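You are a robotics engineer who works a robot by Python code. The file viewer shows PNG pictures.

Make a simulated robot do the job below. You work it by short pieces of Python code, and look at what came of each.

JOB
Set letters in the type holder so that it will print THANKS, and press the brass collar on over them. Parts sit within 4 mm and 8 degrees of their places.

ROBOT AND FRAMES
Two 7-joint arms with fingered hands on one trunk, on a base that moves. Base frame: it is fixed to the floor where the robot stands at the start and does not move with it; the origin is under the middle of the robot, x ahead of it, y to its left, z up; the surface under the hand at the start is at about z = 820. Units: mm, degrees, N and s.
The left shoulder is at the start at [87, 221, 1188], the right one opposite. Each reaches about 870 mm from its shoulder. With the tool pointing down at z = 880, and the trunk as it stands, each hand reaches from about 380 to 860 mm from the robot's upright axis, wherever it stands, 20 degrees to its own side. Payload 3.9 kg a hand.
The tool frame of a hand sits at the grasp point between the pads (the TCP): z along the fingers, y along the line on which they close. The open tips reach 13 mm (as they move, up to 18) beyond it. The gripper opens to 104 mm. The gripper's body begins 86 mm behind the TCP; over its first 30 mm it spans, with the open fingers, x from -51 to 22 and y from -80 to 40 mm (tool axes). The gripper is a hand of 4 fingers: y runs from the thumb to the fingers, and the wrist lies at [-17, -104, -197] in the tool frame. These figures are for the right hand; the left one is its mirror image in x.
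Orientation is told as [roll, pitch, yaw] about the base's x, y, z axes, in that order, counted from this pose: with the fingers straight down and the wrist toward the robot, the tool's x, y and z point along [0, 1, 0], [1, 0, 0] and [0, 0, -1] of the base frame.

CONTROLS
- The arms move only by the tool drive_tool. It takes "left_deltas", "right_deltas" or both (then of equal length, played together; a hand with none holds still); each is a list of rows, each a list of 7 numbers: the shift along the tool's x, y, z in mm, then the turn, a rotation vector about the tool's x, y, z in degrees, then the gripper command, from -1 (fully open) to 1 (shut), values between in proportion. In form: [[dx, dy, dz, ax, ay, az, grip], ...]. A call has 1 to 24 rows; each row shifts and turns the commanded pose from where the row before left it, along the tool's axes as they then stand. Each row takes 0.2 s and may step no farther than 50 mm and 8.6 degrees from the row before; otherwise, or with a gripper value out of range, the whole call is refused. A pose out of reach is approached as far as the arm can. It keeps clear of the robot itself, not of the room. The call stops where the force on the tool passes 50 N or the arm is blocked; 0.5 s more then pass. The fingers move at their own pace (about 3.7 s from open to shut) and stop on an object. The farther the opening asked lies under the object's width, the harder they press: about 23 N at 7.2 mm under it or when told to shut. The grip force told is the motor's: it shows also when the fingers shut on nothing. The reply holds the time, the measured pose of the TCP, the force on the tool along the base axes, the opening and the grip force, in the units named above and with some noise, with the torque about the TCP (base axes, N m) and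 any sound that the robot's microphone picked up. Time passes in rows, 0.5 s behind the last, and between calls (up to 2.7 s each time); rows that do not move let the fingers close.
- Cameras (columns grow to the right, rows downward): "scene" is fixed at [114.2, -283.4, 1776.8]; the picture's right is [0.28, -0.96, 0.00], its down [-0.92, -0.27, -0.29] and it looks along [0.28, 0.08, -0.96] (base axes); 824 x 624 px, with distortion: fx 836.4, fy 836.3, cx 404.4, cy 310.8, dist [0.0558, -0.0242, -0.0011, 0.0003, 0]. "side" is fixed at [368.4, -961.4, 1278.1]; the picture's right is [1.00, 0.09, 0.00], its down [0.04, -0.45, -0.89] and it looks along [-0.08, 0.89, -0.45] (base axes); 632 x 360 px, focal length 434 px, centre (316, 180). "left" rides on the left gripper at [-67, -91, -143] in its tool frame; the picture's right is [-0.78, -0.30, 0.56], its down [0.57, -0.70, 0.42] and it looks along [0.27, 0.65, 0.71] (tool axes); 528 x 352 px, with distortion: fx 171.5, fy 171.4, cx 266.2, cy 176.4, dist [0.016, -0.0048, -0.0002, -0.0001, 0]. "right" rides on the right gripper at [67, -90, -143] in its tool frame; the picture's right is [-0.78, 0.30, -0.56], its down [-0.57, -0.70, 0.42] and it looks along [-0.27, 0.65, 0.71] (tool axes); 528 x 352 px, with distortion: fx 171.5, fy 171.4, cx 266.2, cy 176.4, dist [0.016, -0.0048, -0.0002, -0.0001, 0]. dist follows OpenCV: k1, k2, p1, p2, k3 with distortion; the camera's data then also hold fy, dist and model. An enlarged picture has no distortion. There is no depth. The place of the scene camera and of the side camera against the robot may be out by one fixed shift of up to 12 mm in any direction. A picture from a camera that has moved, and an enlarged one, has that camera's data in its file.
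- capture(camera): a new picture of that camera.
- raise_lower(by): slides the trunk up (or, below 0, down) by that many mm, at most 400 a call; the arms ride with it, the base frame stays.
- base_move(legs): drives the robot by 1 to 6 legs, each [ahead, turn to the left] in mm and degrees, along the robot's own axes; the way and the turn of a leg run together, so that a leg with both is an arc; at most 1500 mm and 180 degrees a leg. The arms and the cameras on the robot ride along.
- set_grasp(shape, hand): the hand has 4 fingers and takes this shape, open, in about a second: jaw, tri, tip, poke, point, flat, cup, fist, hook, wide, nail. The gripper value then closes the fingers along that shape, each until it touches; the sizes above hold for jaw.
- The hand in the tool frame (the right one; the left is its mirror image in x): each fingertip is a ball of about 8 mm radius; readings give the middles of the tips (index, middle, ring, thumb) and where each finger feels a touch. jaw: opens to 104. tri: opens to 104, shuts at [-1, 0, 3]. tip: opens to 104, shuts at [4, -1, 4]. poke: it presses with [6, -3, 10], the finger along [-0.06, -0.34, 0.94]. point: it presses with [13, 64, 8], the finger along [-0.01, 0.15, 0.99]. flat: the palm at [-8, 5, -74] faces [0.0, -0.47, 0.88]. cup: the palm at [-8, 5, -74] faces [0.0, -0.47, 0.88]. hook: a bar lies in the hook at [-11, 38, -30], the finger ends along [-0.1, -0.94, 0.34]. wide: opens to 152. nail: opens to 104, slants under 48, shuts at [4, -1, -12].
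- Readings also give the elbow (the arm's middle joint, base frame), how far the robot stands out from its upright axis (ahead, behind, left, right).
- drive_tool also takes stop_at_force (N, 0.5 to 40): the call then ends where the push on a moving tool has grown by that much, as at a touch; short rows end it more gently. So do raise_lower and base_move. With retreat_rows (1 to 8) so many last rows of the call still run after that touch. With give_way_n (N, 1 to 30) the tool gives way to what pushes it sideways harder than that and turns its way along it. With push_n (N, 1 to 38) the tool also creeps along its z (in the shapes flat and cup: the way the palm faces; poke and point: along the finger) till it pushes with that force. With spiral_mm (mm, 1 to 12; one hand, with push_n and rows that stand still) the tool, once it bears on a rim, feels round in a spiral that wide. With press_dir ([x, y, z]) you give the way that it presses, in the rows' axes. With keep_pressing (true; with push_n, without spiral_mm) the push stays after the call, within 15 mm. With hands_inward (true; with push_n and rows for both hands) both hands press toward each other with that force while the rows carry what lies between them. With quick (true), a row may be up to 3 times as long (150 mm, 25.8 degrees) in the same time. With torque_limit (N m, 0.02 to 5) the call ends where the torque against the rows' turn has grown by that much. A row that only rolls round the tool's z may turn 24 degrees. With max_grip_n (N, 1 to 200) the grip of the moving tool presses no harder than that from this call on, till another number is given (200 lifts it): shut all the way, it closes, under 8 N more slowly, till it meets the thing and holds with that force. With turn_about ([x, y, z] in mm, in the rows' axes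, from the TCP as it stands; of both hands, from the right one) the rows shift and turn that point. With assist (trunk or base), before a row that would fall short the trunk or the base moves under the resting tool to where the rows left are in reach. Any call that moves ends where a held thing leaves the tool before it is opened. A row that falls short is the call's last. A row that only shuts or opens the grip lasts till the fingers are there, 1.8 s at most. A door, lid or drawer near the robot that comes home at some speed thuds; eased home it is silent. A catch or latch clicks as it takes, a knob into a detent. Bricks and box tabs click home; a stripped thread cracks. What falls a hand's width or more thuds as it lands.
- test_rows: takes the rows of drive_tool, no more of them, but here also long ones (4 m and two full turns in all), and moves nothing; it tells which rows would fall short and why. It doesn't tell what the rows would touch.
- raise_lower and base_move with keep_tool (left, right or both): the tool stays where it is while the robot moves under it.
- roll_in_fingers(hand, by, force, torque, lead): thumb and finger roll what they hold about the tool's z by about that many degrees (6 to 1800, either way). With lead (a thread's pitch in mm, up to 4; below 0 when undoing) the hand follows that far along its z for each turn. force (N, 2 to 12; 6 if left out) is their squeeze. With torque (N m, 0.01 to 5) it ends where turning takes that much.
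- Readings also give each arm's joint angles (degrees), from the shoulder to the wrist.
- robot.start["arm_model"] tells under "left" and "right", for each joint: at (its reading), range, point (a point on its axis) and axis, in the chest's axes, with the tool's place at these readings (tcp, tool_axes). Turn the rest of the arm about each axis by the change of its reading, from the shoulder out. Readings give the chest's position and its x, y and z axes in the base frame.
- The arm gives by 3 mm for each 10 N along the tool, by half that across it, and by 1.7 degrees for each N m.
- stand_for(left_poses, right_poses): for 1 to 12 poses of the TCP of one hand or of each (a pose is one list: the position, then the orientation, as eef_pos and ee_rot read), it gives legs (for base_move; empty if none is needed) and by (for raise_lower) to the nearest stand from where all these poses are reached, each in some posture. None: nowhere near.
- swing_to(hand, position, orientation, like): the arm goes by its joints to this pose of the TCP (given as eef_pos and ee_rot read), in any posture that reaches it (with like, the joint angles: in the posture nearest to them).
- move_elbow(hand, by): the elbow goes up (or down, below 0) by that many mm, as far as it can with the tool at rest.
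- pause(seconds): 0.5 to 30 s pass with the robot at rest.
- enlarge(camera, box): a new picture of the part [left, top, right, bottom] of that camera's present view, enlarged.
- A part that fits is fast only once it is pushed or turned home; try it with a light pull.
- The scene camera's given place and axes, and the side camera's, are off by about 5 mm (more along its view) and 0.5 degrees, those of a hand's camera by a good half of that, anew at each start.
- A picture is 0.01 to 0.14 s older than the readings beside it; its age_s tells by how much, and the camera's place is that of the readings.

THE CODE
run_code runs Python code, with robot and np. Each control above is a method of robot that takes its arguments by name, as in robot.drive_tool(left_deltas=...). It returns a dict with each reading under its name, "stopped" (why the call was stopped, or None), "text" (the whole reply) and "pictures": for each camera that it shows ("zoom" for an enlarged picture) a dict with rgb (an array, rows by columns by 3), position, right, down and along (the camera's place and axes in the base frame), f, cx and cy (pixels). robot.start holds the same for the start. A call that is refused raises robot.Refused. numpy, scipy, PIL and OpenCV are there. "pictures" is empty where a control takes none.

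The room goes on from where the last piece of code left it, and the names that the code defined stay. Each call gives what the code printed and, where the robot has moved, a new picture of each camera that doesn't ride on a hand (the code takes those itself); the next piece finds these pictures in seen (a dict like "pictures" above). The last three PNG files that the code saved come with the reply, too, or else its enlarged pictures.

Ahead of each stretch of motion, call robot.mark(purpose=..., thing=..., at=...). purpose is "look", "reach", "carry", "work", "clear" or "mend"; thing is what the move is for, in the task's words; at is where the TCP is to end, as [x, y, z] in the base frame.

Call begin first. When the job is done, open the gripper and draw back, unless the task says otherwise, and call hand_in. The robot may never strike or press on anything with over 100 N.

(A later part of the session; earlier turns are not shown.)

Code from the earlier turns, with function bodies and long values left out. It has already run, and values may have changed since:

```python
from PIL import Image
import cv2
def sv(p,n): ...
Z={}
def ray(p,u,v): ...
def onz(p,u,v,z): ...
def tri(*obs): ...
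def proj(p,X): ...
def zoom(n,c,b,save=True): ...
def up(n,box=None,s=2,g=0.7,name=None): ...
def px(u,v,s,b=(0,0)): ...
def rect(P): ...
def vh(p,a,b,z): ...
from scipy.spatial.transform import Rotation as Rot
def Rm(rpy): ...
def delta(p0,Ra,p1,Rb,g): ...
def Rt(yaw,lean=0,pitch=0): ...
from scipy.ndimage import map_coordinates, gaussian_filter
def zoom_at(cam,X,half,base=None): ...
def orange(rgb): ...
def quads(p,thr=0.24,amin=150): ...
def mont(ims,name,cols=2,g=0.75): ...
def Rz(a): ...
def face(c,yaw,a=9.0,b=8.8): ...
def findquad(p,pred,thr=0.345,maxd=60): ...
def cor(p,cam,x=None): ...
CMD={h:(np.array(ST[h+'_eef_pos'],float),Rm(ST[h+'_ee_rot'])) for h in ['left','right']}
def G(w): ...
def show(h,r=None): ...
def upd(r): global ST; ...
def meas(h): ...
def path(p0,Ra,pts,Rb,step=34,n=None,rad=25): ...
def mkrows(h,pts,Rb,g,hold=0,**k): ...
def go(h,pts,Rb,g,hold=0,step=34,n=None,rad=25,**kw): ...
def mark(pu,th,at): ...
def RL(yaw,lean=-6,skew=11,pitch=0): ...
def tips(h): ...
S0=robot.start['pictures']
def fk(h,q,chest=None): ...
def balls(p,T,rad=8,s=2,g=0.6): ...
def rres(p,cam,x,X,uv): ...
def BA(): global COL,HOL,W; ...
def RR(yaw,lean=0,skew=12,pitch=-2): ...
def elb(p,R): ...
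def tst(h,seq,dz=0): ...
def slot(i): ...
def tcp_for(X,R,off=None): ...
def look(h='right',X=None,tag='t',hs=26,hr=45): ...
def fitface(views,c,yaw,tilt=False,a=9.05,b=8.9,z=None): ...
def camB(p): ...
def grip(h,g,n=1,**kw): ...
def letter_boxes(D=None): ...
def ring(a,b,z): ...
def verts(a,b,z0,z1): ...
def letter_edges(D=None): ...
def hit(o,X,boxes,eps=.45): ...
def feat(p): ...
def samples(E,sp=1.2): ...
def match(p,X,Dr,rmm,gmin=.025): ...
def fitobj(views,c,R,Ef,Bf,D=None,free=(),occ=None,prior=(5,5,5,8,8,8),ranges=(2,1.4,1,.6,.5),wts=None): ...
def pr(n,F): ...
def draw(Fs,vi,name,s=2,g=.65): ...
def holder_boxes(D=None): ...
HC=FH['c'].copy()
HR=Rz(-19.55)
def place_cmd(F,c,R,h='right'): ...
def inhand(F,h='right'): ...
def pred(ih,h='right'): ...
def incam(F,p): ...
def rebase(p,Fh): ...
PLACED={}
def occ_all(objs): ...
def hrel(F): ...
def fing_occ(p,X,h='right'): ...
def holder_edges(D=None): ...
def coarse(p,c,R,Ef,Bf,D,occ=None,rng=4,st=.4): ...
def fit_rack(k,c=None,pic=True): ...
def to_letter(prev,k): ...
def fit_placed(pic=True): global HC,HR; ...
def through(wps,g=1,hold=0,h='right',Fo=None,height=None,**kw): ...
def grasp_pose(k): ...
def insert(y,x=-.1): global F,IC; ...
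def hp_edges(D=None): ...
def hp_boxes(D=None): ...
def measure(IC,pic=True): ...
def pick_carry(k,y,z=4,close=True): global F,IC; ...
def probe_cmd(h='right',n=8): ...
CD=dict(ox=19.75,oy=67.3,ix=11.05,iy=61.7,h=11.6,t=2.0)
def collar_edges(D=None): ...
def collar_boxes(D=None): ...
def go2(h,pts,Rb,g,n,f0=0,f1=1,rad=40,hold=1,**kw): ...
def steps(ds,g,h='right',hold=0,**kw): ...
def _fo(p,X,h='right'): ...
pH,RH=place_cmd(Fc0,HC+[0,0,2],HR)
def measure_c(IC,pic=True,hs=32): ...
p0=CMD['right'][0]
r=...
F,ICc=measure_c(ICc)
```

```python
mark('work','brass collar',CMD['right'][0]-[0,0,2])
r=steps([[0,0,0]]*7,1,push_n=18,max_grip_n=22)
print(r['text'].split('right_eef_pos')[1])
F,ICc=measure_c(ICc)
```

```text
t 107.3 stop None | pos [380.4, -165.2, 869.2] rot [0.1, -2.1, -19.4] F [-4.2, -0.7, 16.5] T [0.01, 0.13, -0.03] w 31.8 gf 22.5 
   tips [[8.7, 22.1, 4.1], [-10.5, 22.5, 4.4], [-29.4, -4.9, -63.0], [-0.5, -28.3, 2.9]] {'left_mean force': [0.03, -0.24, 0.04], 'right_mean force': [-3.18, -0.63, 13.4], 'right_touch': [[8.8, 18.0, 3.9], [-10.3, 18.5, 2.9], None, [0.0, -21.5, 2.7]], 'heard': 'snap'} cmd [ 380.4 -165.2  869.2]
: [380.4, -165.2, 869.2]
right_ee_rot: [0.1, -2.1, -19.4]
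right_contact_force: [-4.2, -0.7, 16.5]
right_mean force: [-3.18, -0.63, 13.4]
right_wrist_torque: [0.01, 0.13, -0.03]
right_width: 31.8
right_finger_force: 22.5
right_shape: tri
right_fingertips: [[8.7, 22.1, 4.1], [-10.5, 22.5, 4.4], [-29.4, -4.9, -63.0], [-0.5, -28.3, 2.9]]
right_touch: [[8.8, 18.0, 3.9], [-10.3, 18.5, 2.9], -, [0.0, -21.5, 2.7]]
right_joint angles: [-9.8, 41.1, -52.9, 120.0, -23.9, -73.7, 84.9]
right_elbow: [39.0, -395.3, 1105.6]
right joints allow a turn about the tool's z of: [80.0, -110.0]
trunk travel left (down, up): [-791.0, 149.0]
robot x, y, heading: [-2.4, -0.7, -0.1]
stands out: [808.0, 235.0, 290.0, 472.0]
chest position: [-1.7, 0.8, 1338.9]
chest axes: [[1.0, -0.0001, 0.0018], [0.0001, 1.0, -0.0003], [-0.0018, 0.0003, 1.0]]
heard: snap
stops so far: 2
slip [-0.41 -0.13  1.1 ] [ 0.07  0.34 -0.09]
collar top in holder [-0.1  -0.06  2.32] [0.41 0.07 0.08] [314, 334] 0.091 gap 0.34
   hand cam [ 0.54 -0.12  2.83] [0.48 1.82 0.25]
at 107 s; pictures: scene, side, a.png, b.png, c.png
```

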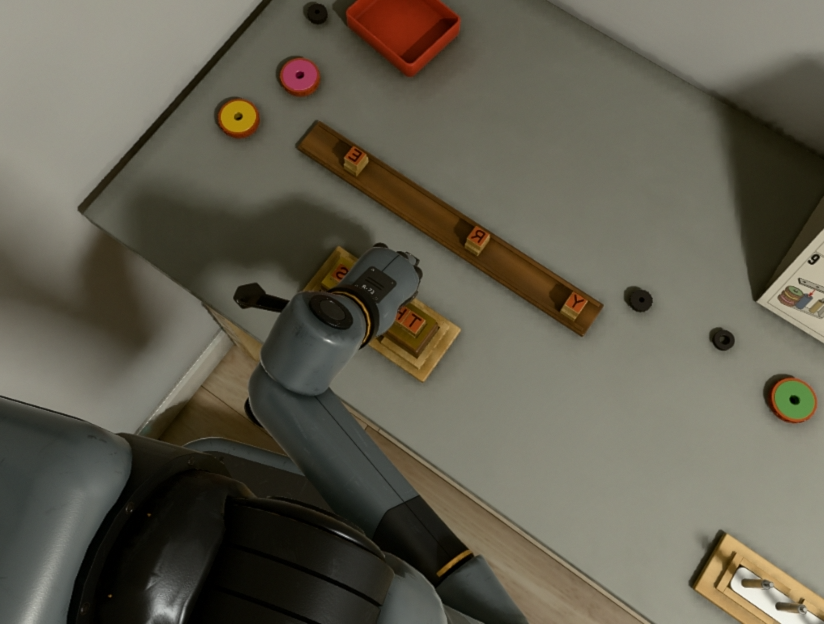

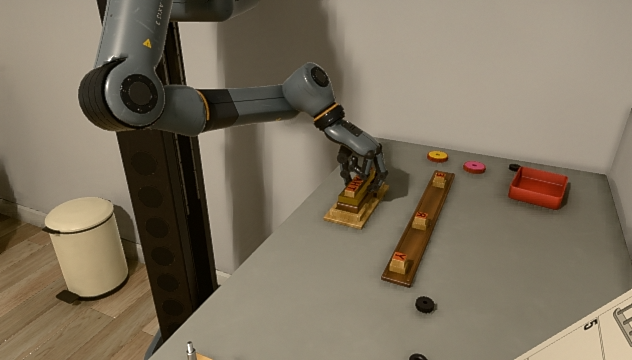

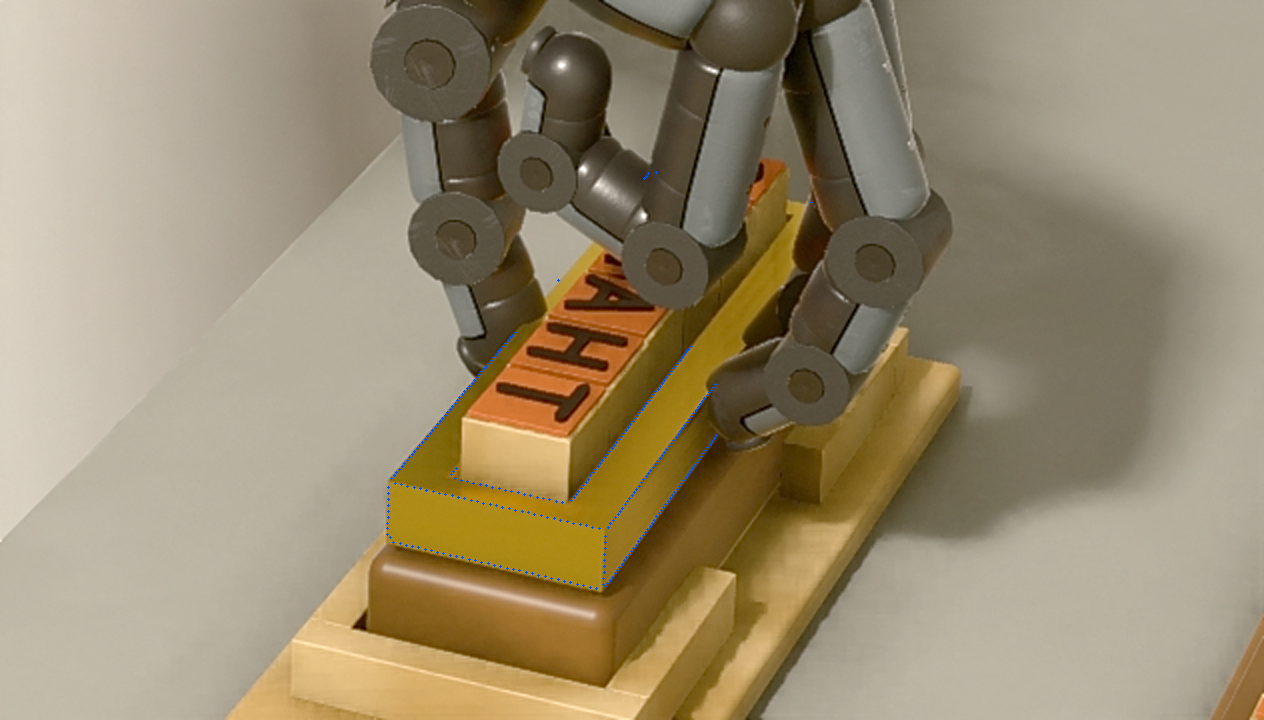

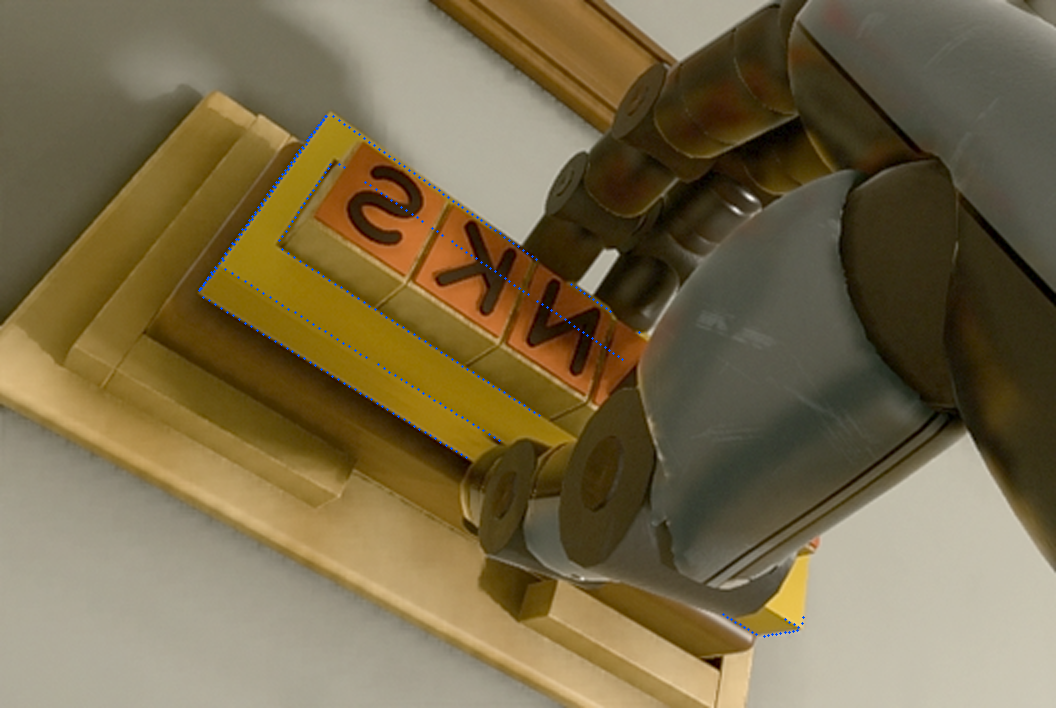

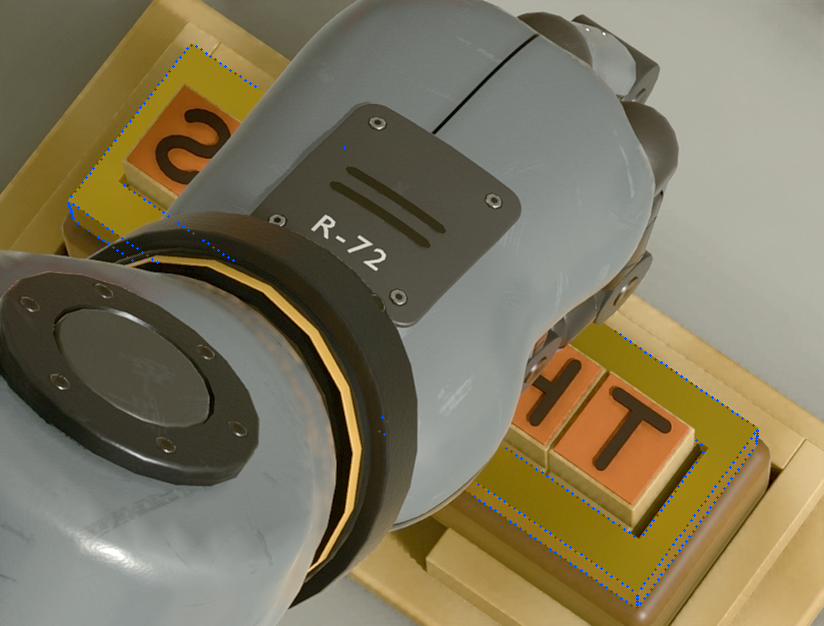

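```python
e=probe_cmd();print(e)
Z['p0']=zoom_at('side',HC+HR@[0,-55,-8],18,cor(S0['side'],'side'))
zb=869.6-(CMD['right'][0][2]+e[2]);print(zb)
dz=float(np.clip(zb,0,6))+2.2
r=steps([[0,0,dz*.4],[0,0,dz*.75],[0,0,dz]],1,hold=3)
F,ICc=measure_c(ICc,pic=False)
Z['p1']=zoom_at('side',HC+HR@[0,-55,-8],18,cor(S0['side'],'side'));mont([Z['p0']['rgb'],Z['p1']['rgb']],'m')
```

```text
[-0.37 -0.28 -9.51]
9.909602957907168
t 108.6 stop None | pos [380.4, -164.3, 869.1] rot [-0.3, -1.8, -19.2] F [-1.9, 1.7, 2.8] T [0.01, 0.07, 0.0] w 31.1 gf 21.9 
   tips [[8.7, 22.1, 4.1], [-10.5, 22.5, 4.4], [-29.4, -4.9, -63.0], [-0.5, -28.3, 2.9]] {'left_mean force': [-0.06, 0.33, -0.15], 'right_mean force': [-1.39, 1.37, 2.48], 'right_touch': [[8.4, 16.6, 3.9], [-10.8, 16.3, 3.7], None, [0.0, -22.0, 2.6]]} cmd [ 380.4 -165.2  877.4]
slip [-0.24  0.42 -0.65] [ 0.33 -0.38 -0.02]
collar top in holder [-0.16 -0.06  2.22] [0.39 0.05 0.07] [315, 344] 0.091 gap 0.29
   hand cam [ 0.62 -0.38  3.39] [0.56 1.69 0.2 ]
at 109 s; pictures: scene, side, m.png
```

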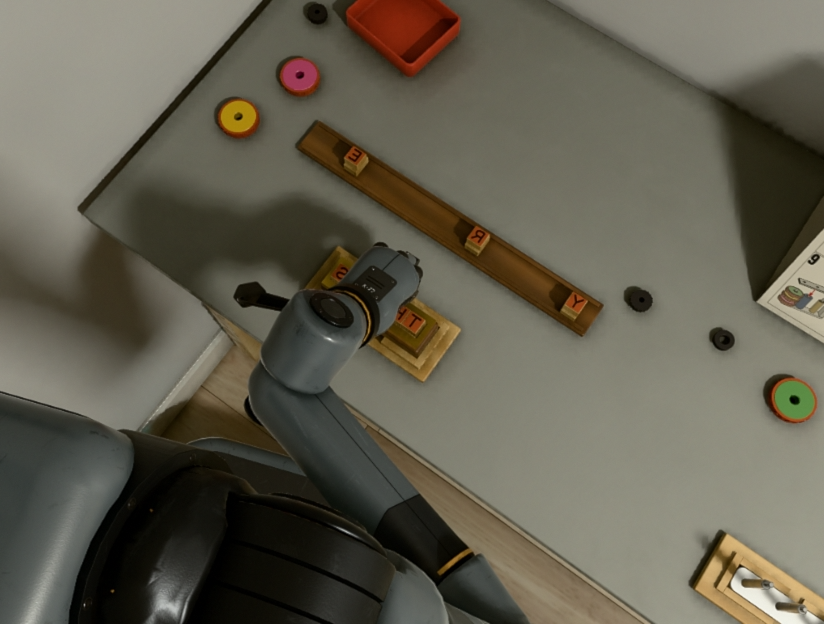

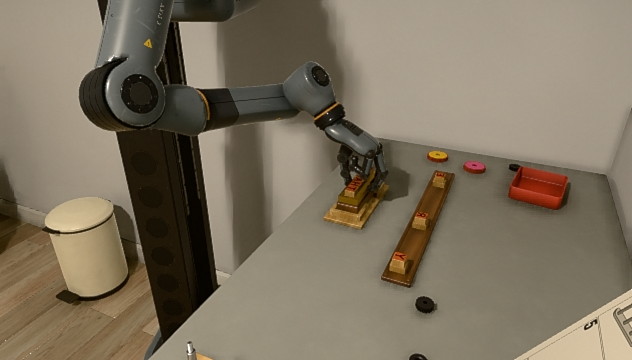

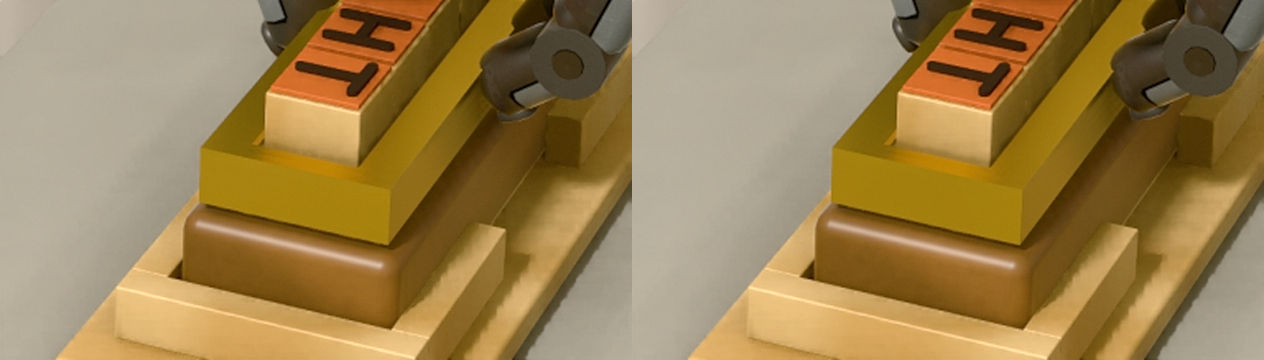

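```python
CMD['right']=(CMD['right'][0]+[0,0,-9.2],CMD['right'][1])
r=steps([[-.2,.2,1.8],[-.3,.3,3.5],[-.3,.3,4.6]],1,hold=2)
F,ICc=measure_c(ICc,pic=False)
Z['p1']=zoom_at('side',HC+HR@[0,-55,-8],18,cor(S0['side'],'side'));mont([Z['p0']['rgb'],Z['p1']['rgb']],'m')
def sh(b,A='p0',Bn='p1'):
    a=cv2.cvtColor(Z[A]['rgb'],cv2.COLOR_RGB2GRAY).astype(np.float32);c=cv2.cvtColor(Z[Bn]['rgb'],cv2.COLOR_RGB2GRAY).astype(np.float32)
    a=cv2.resize(a,None,fx=4,fy=4,interpolation=cv2.INTER_CUBIC);c=cv2.resize(c,None,fx=4,fy=4,interpolation=cv2.INTER_CUBIC);b=[4*x for x in b]
    m=cv2.matchTemplate(c[b[1]-60:b[3]+60,b[0]-40:b[2]+40],a[b[1]:b[3],b[0]:b[2]],cv2.TM_CCOEFF_NORMED);j=np.unravel_index(m.argmax(),m.shape);return (j[1]-40)/4,(j[0]-60)/4
BX=dict(letter=(260,60,390,120),collar=(365,165,420,235),body=(195,212,290,245),cradle=(380,335,440,342))
print({k:sh(b) for k,b in BX.items()})
```

```text
t 109.7 stop None | pos [380.1, -165.0, 872.0] rot [-0.4, -1.8, -19.2] F [-0.7, -0.4, -3.7] T [0.04, -0.04, 0.05] w 30.2 gf 21.6 
   tips [[8.8, 23.7, 4.6], [-10.5, 22.5, 4.4], [-29.4, -4.9, -63.0], [-0.5, -28.3, 2.9]] {'left_mean force': [0.3, 0.04, -0.48], 'right_mean force': [-0.44, 0.4, -3.67], 'right_touch': [[8.3, 17.8, 3.9], [-11.2, 17.3, 4.1], None, [-0.6, -22.6, 2.3]]} cmd [ 380.1 -164.9  872.8]
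slip [-0.02  0.01 -0.33] [ 0.25  0.2  -0.17]
collar top in holder [-0.15 -1.15  3.64] [ 0.86 -0.06  0.09] [321, 349] 0.096 gap 0.34
   hand cam [-0.04 -0.89  5.44] [0.83 1.88 0.09]
{'letter': (np.float64(-2.5), np.float64(-1.75)), 'collar': (np.float64(-2.25), np.float64(-1.5)), 'body': (np.float64(-2.5), np.float64(-1.75)), 'cradle': (np.float64(0.0), np.float64(0.0))}
at 110 s; pictures: scene, side, m.png
```

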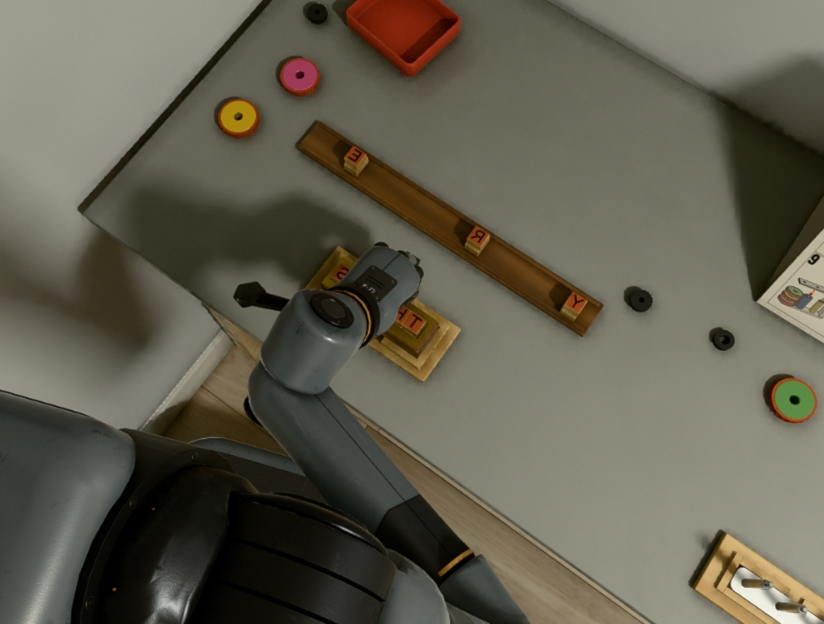

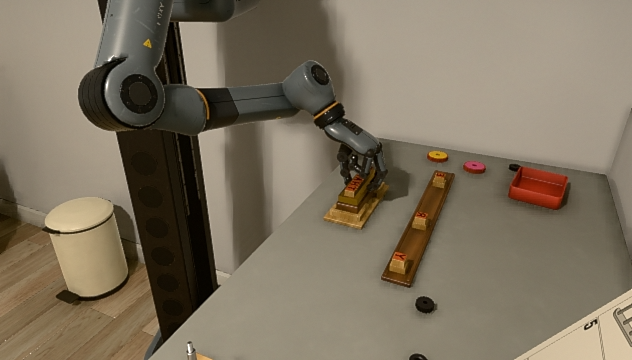

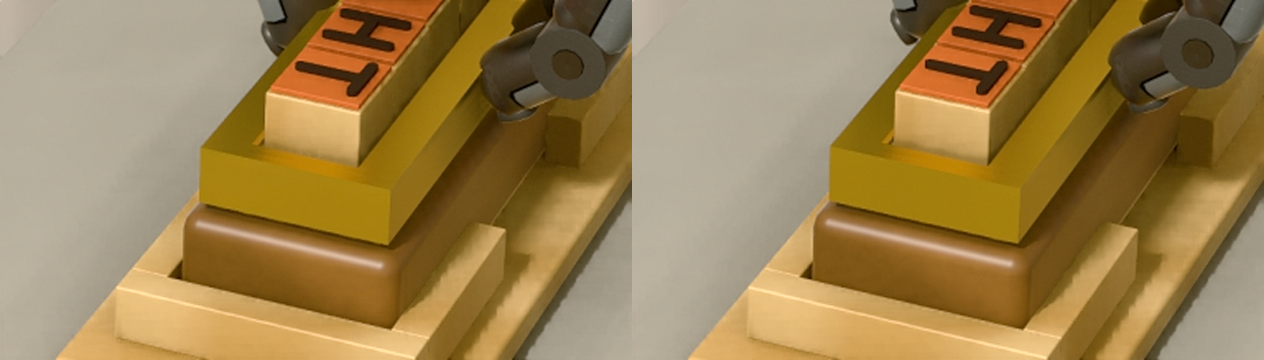

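```python
p0=CMD['right'][0]
mark('work','brass collar',p0-[0,0,3.4])
r=steps([[.05,.15,-1.8],[.1,.3,-3.4]],1,hold=1)
if r['right_contact_force'][2]>-2:
    p0=CMD['right'][0];pe=p0+[20,-190,130]
    mark('clear','brass collar',pe)
    grip('right',G(58))
    r=go('right',[p0+[0,0,75],pe],None,G(58),step=34,rad=35)
    a=cor(zoom_at('scene',HC+[0,0,3],54,cor(S0['scene'],'scene')),'scene');b=cor(zoom_at('side',HC-[0,0,6],32,cor(S0['side'],'side')),'side')
    Z['fa']=a;Z['fb']=b;up('fa',s=1.5);up('fb')
    Image.fromarray(a['rgb']).rotate(34,Image.BICUBIC).transpose(Image.FLIP_LEFT_RIGHT).save('print.png')
    oc=lambda p,X:np.any([hit(Q.T@(p['position']-cc),(X-cc)@Q,letter_boxes(),eps=-.8) for cc,Q in PLACED.values()],axis=0)
    F=fitobj([b,a],HC+[0,0,2.2],HR,collar_edges,collar_boxes,CD,occ=oc,prior=(2,2,2,1,1,1));print(HR.T@(F['c']-HC),Rot.from_matrix(HR.T@F['R']).as_euler('xyz',degrees=True),F['n'],F['med'])
```

```text
t 110.4 stop None | pos [379.7, -164.5, 869.0] rot [-0.3, -1.9, -19.2] F [-1.2, 1.0, 1.7] T [-0.02, 0.09, 0.03] w 30.2 gf 21.7 
   tips [[8.8, 23.7, 4.6], [-10.5, 22.5, 4.4], [-29.4, -4.9, -63.0], [-0.5, -28.3, 2.9]] {'right_touch': [[8.9, 18.1, 4.1], [-11.2, 18.4, 4.2], None, [0.3, -22.0, 2.7]]} cmd [ 380.2 -164.6  869.4]
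t 112.1 stop None | pos [381.5, -165.9, 868.8] rot [-0.2, -2.0, -19.3] F [-1.3, 0.5, -0.2] T [0.04, -0.02, -0.04] w 59.0 gf 0.0 
   tips [[10.1, 35.8, 4.2], [-10.8, 36.9, 4.4], [-30.6, -7.2, -53.6], [-0.6, -38.2, 3.5]] {'left_mean force': [-0.09, -0.09, -0.2], 'right_mean force': [-0.23, -0.17, 0.74]} cmd [ 380.2 -164.6  869.4]
t 114.8 stop None | pos [398.6, -354.3, 1001.5] rot [-0.1, -1.8, -19.2] F [-0.7, 0.1, 0.0] T [-0.03, -0.03, -0.01] w 58.9 gf 0.0 
   tips [[10.1, 35.8, 4.2], [-10.8, 36.9, 4.4], [-30.6, -7.2, -53.6], [-0.6, -38.2, 3.5]] {} cmd [ 400.2 -354.6  999.4]
[-0.09 -0.99  2.08] [0.22 0.26 0.05] [561, 546] 0.075
at 115 s; pictures: scene, side, fa_u.png, fb_u.png, print.png
```

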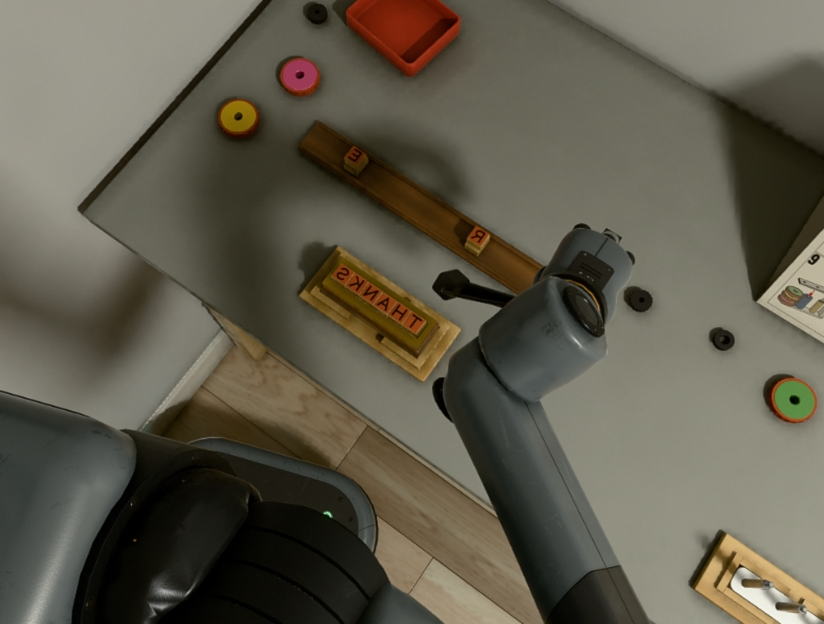

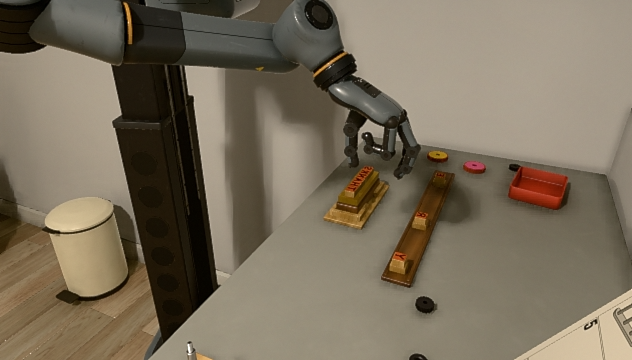

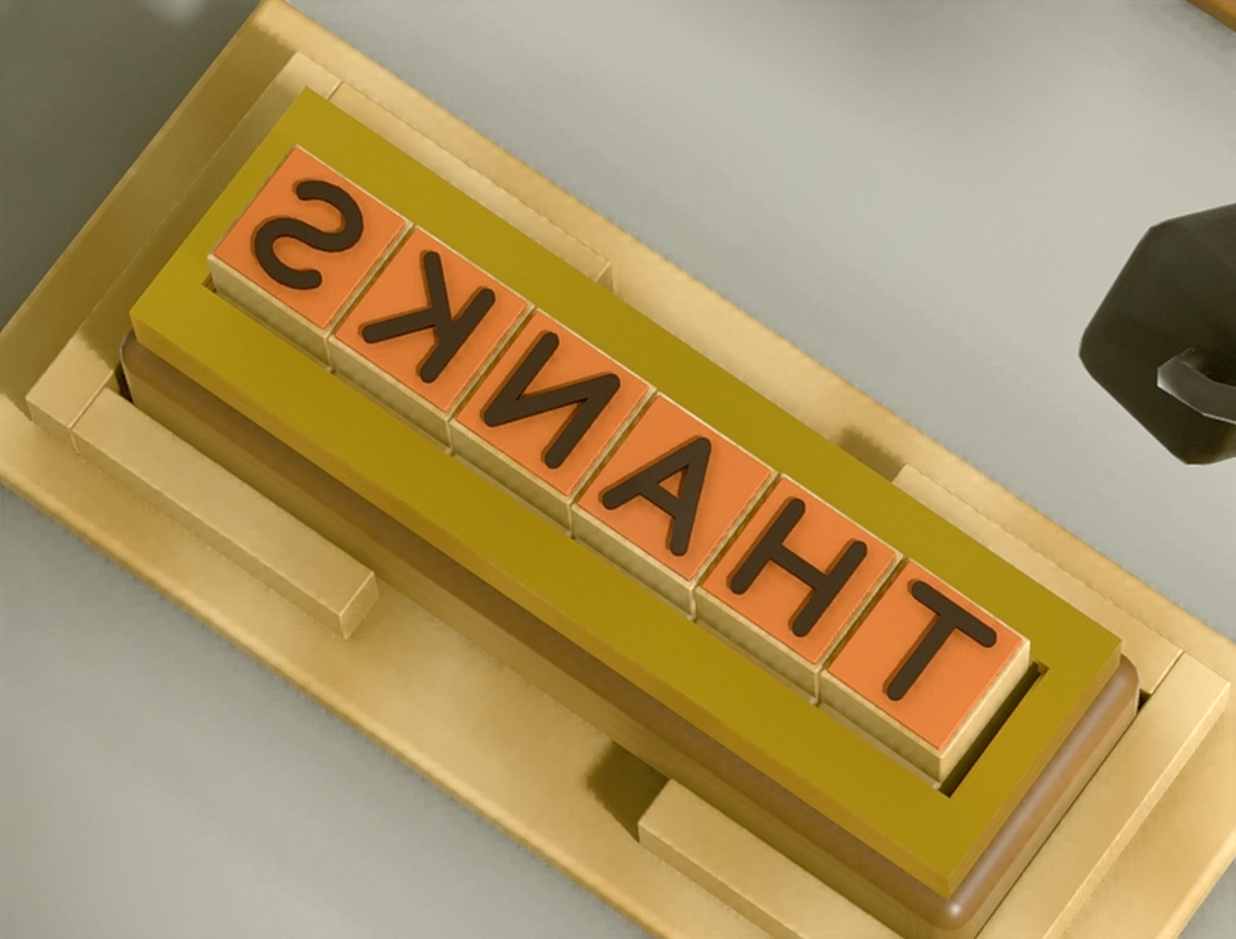

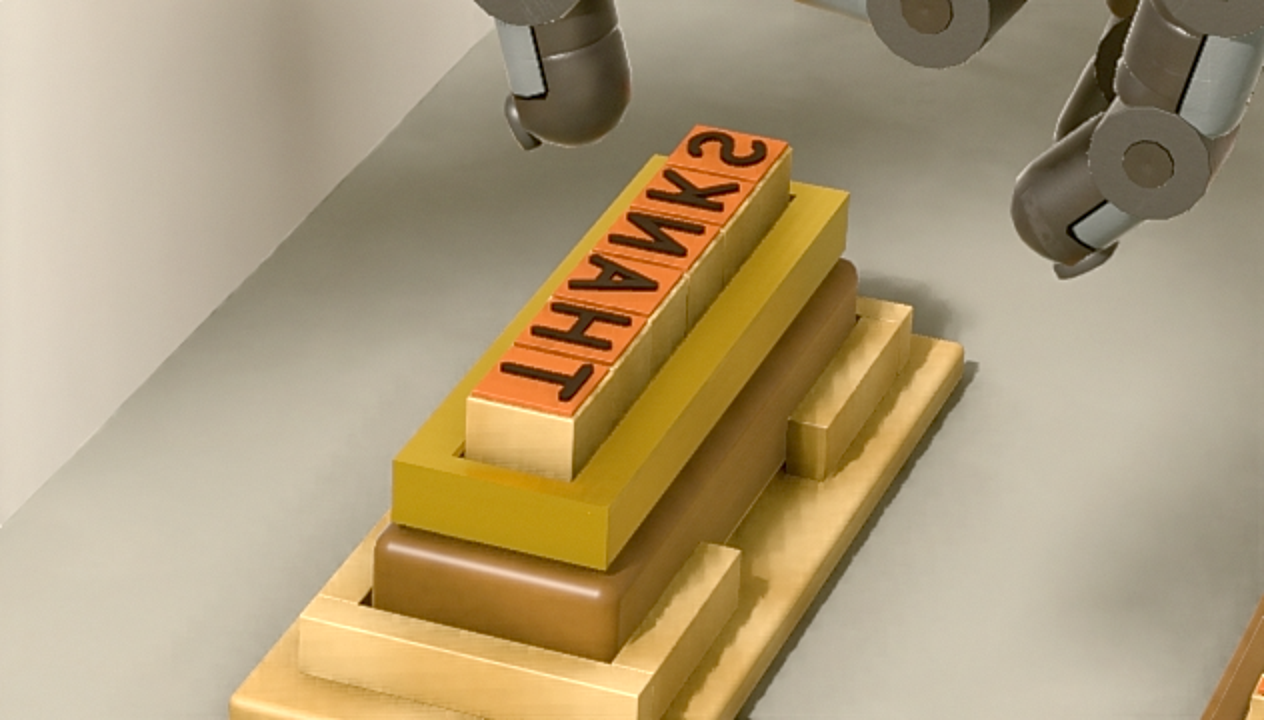

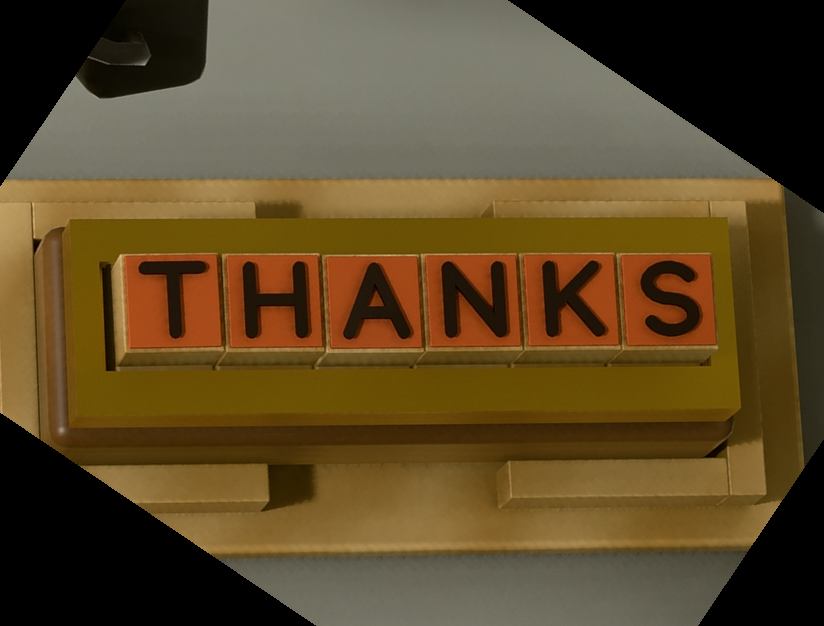

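Request:
hand_in()

```text
Handed in.
```

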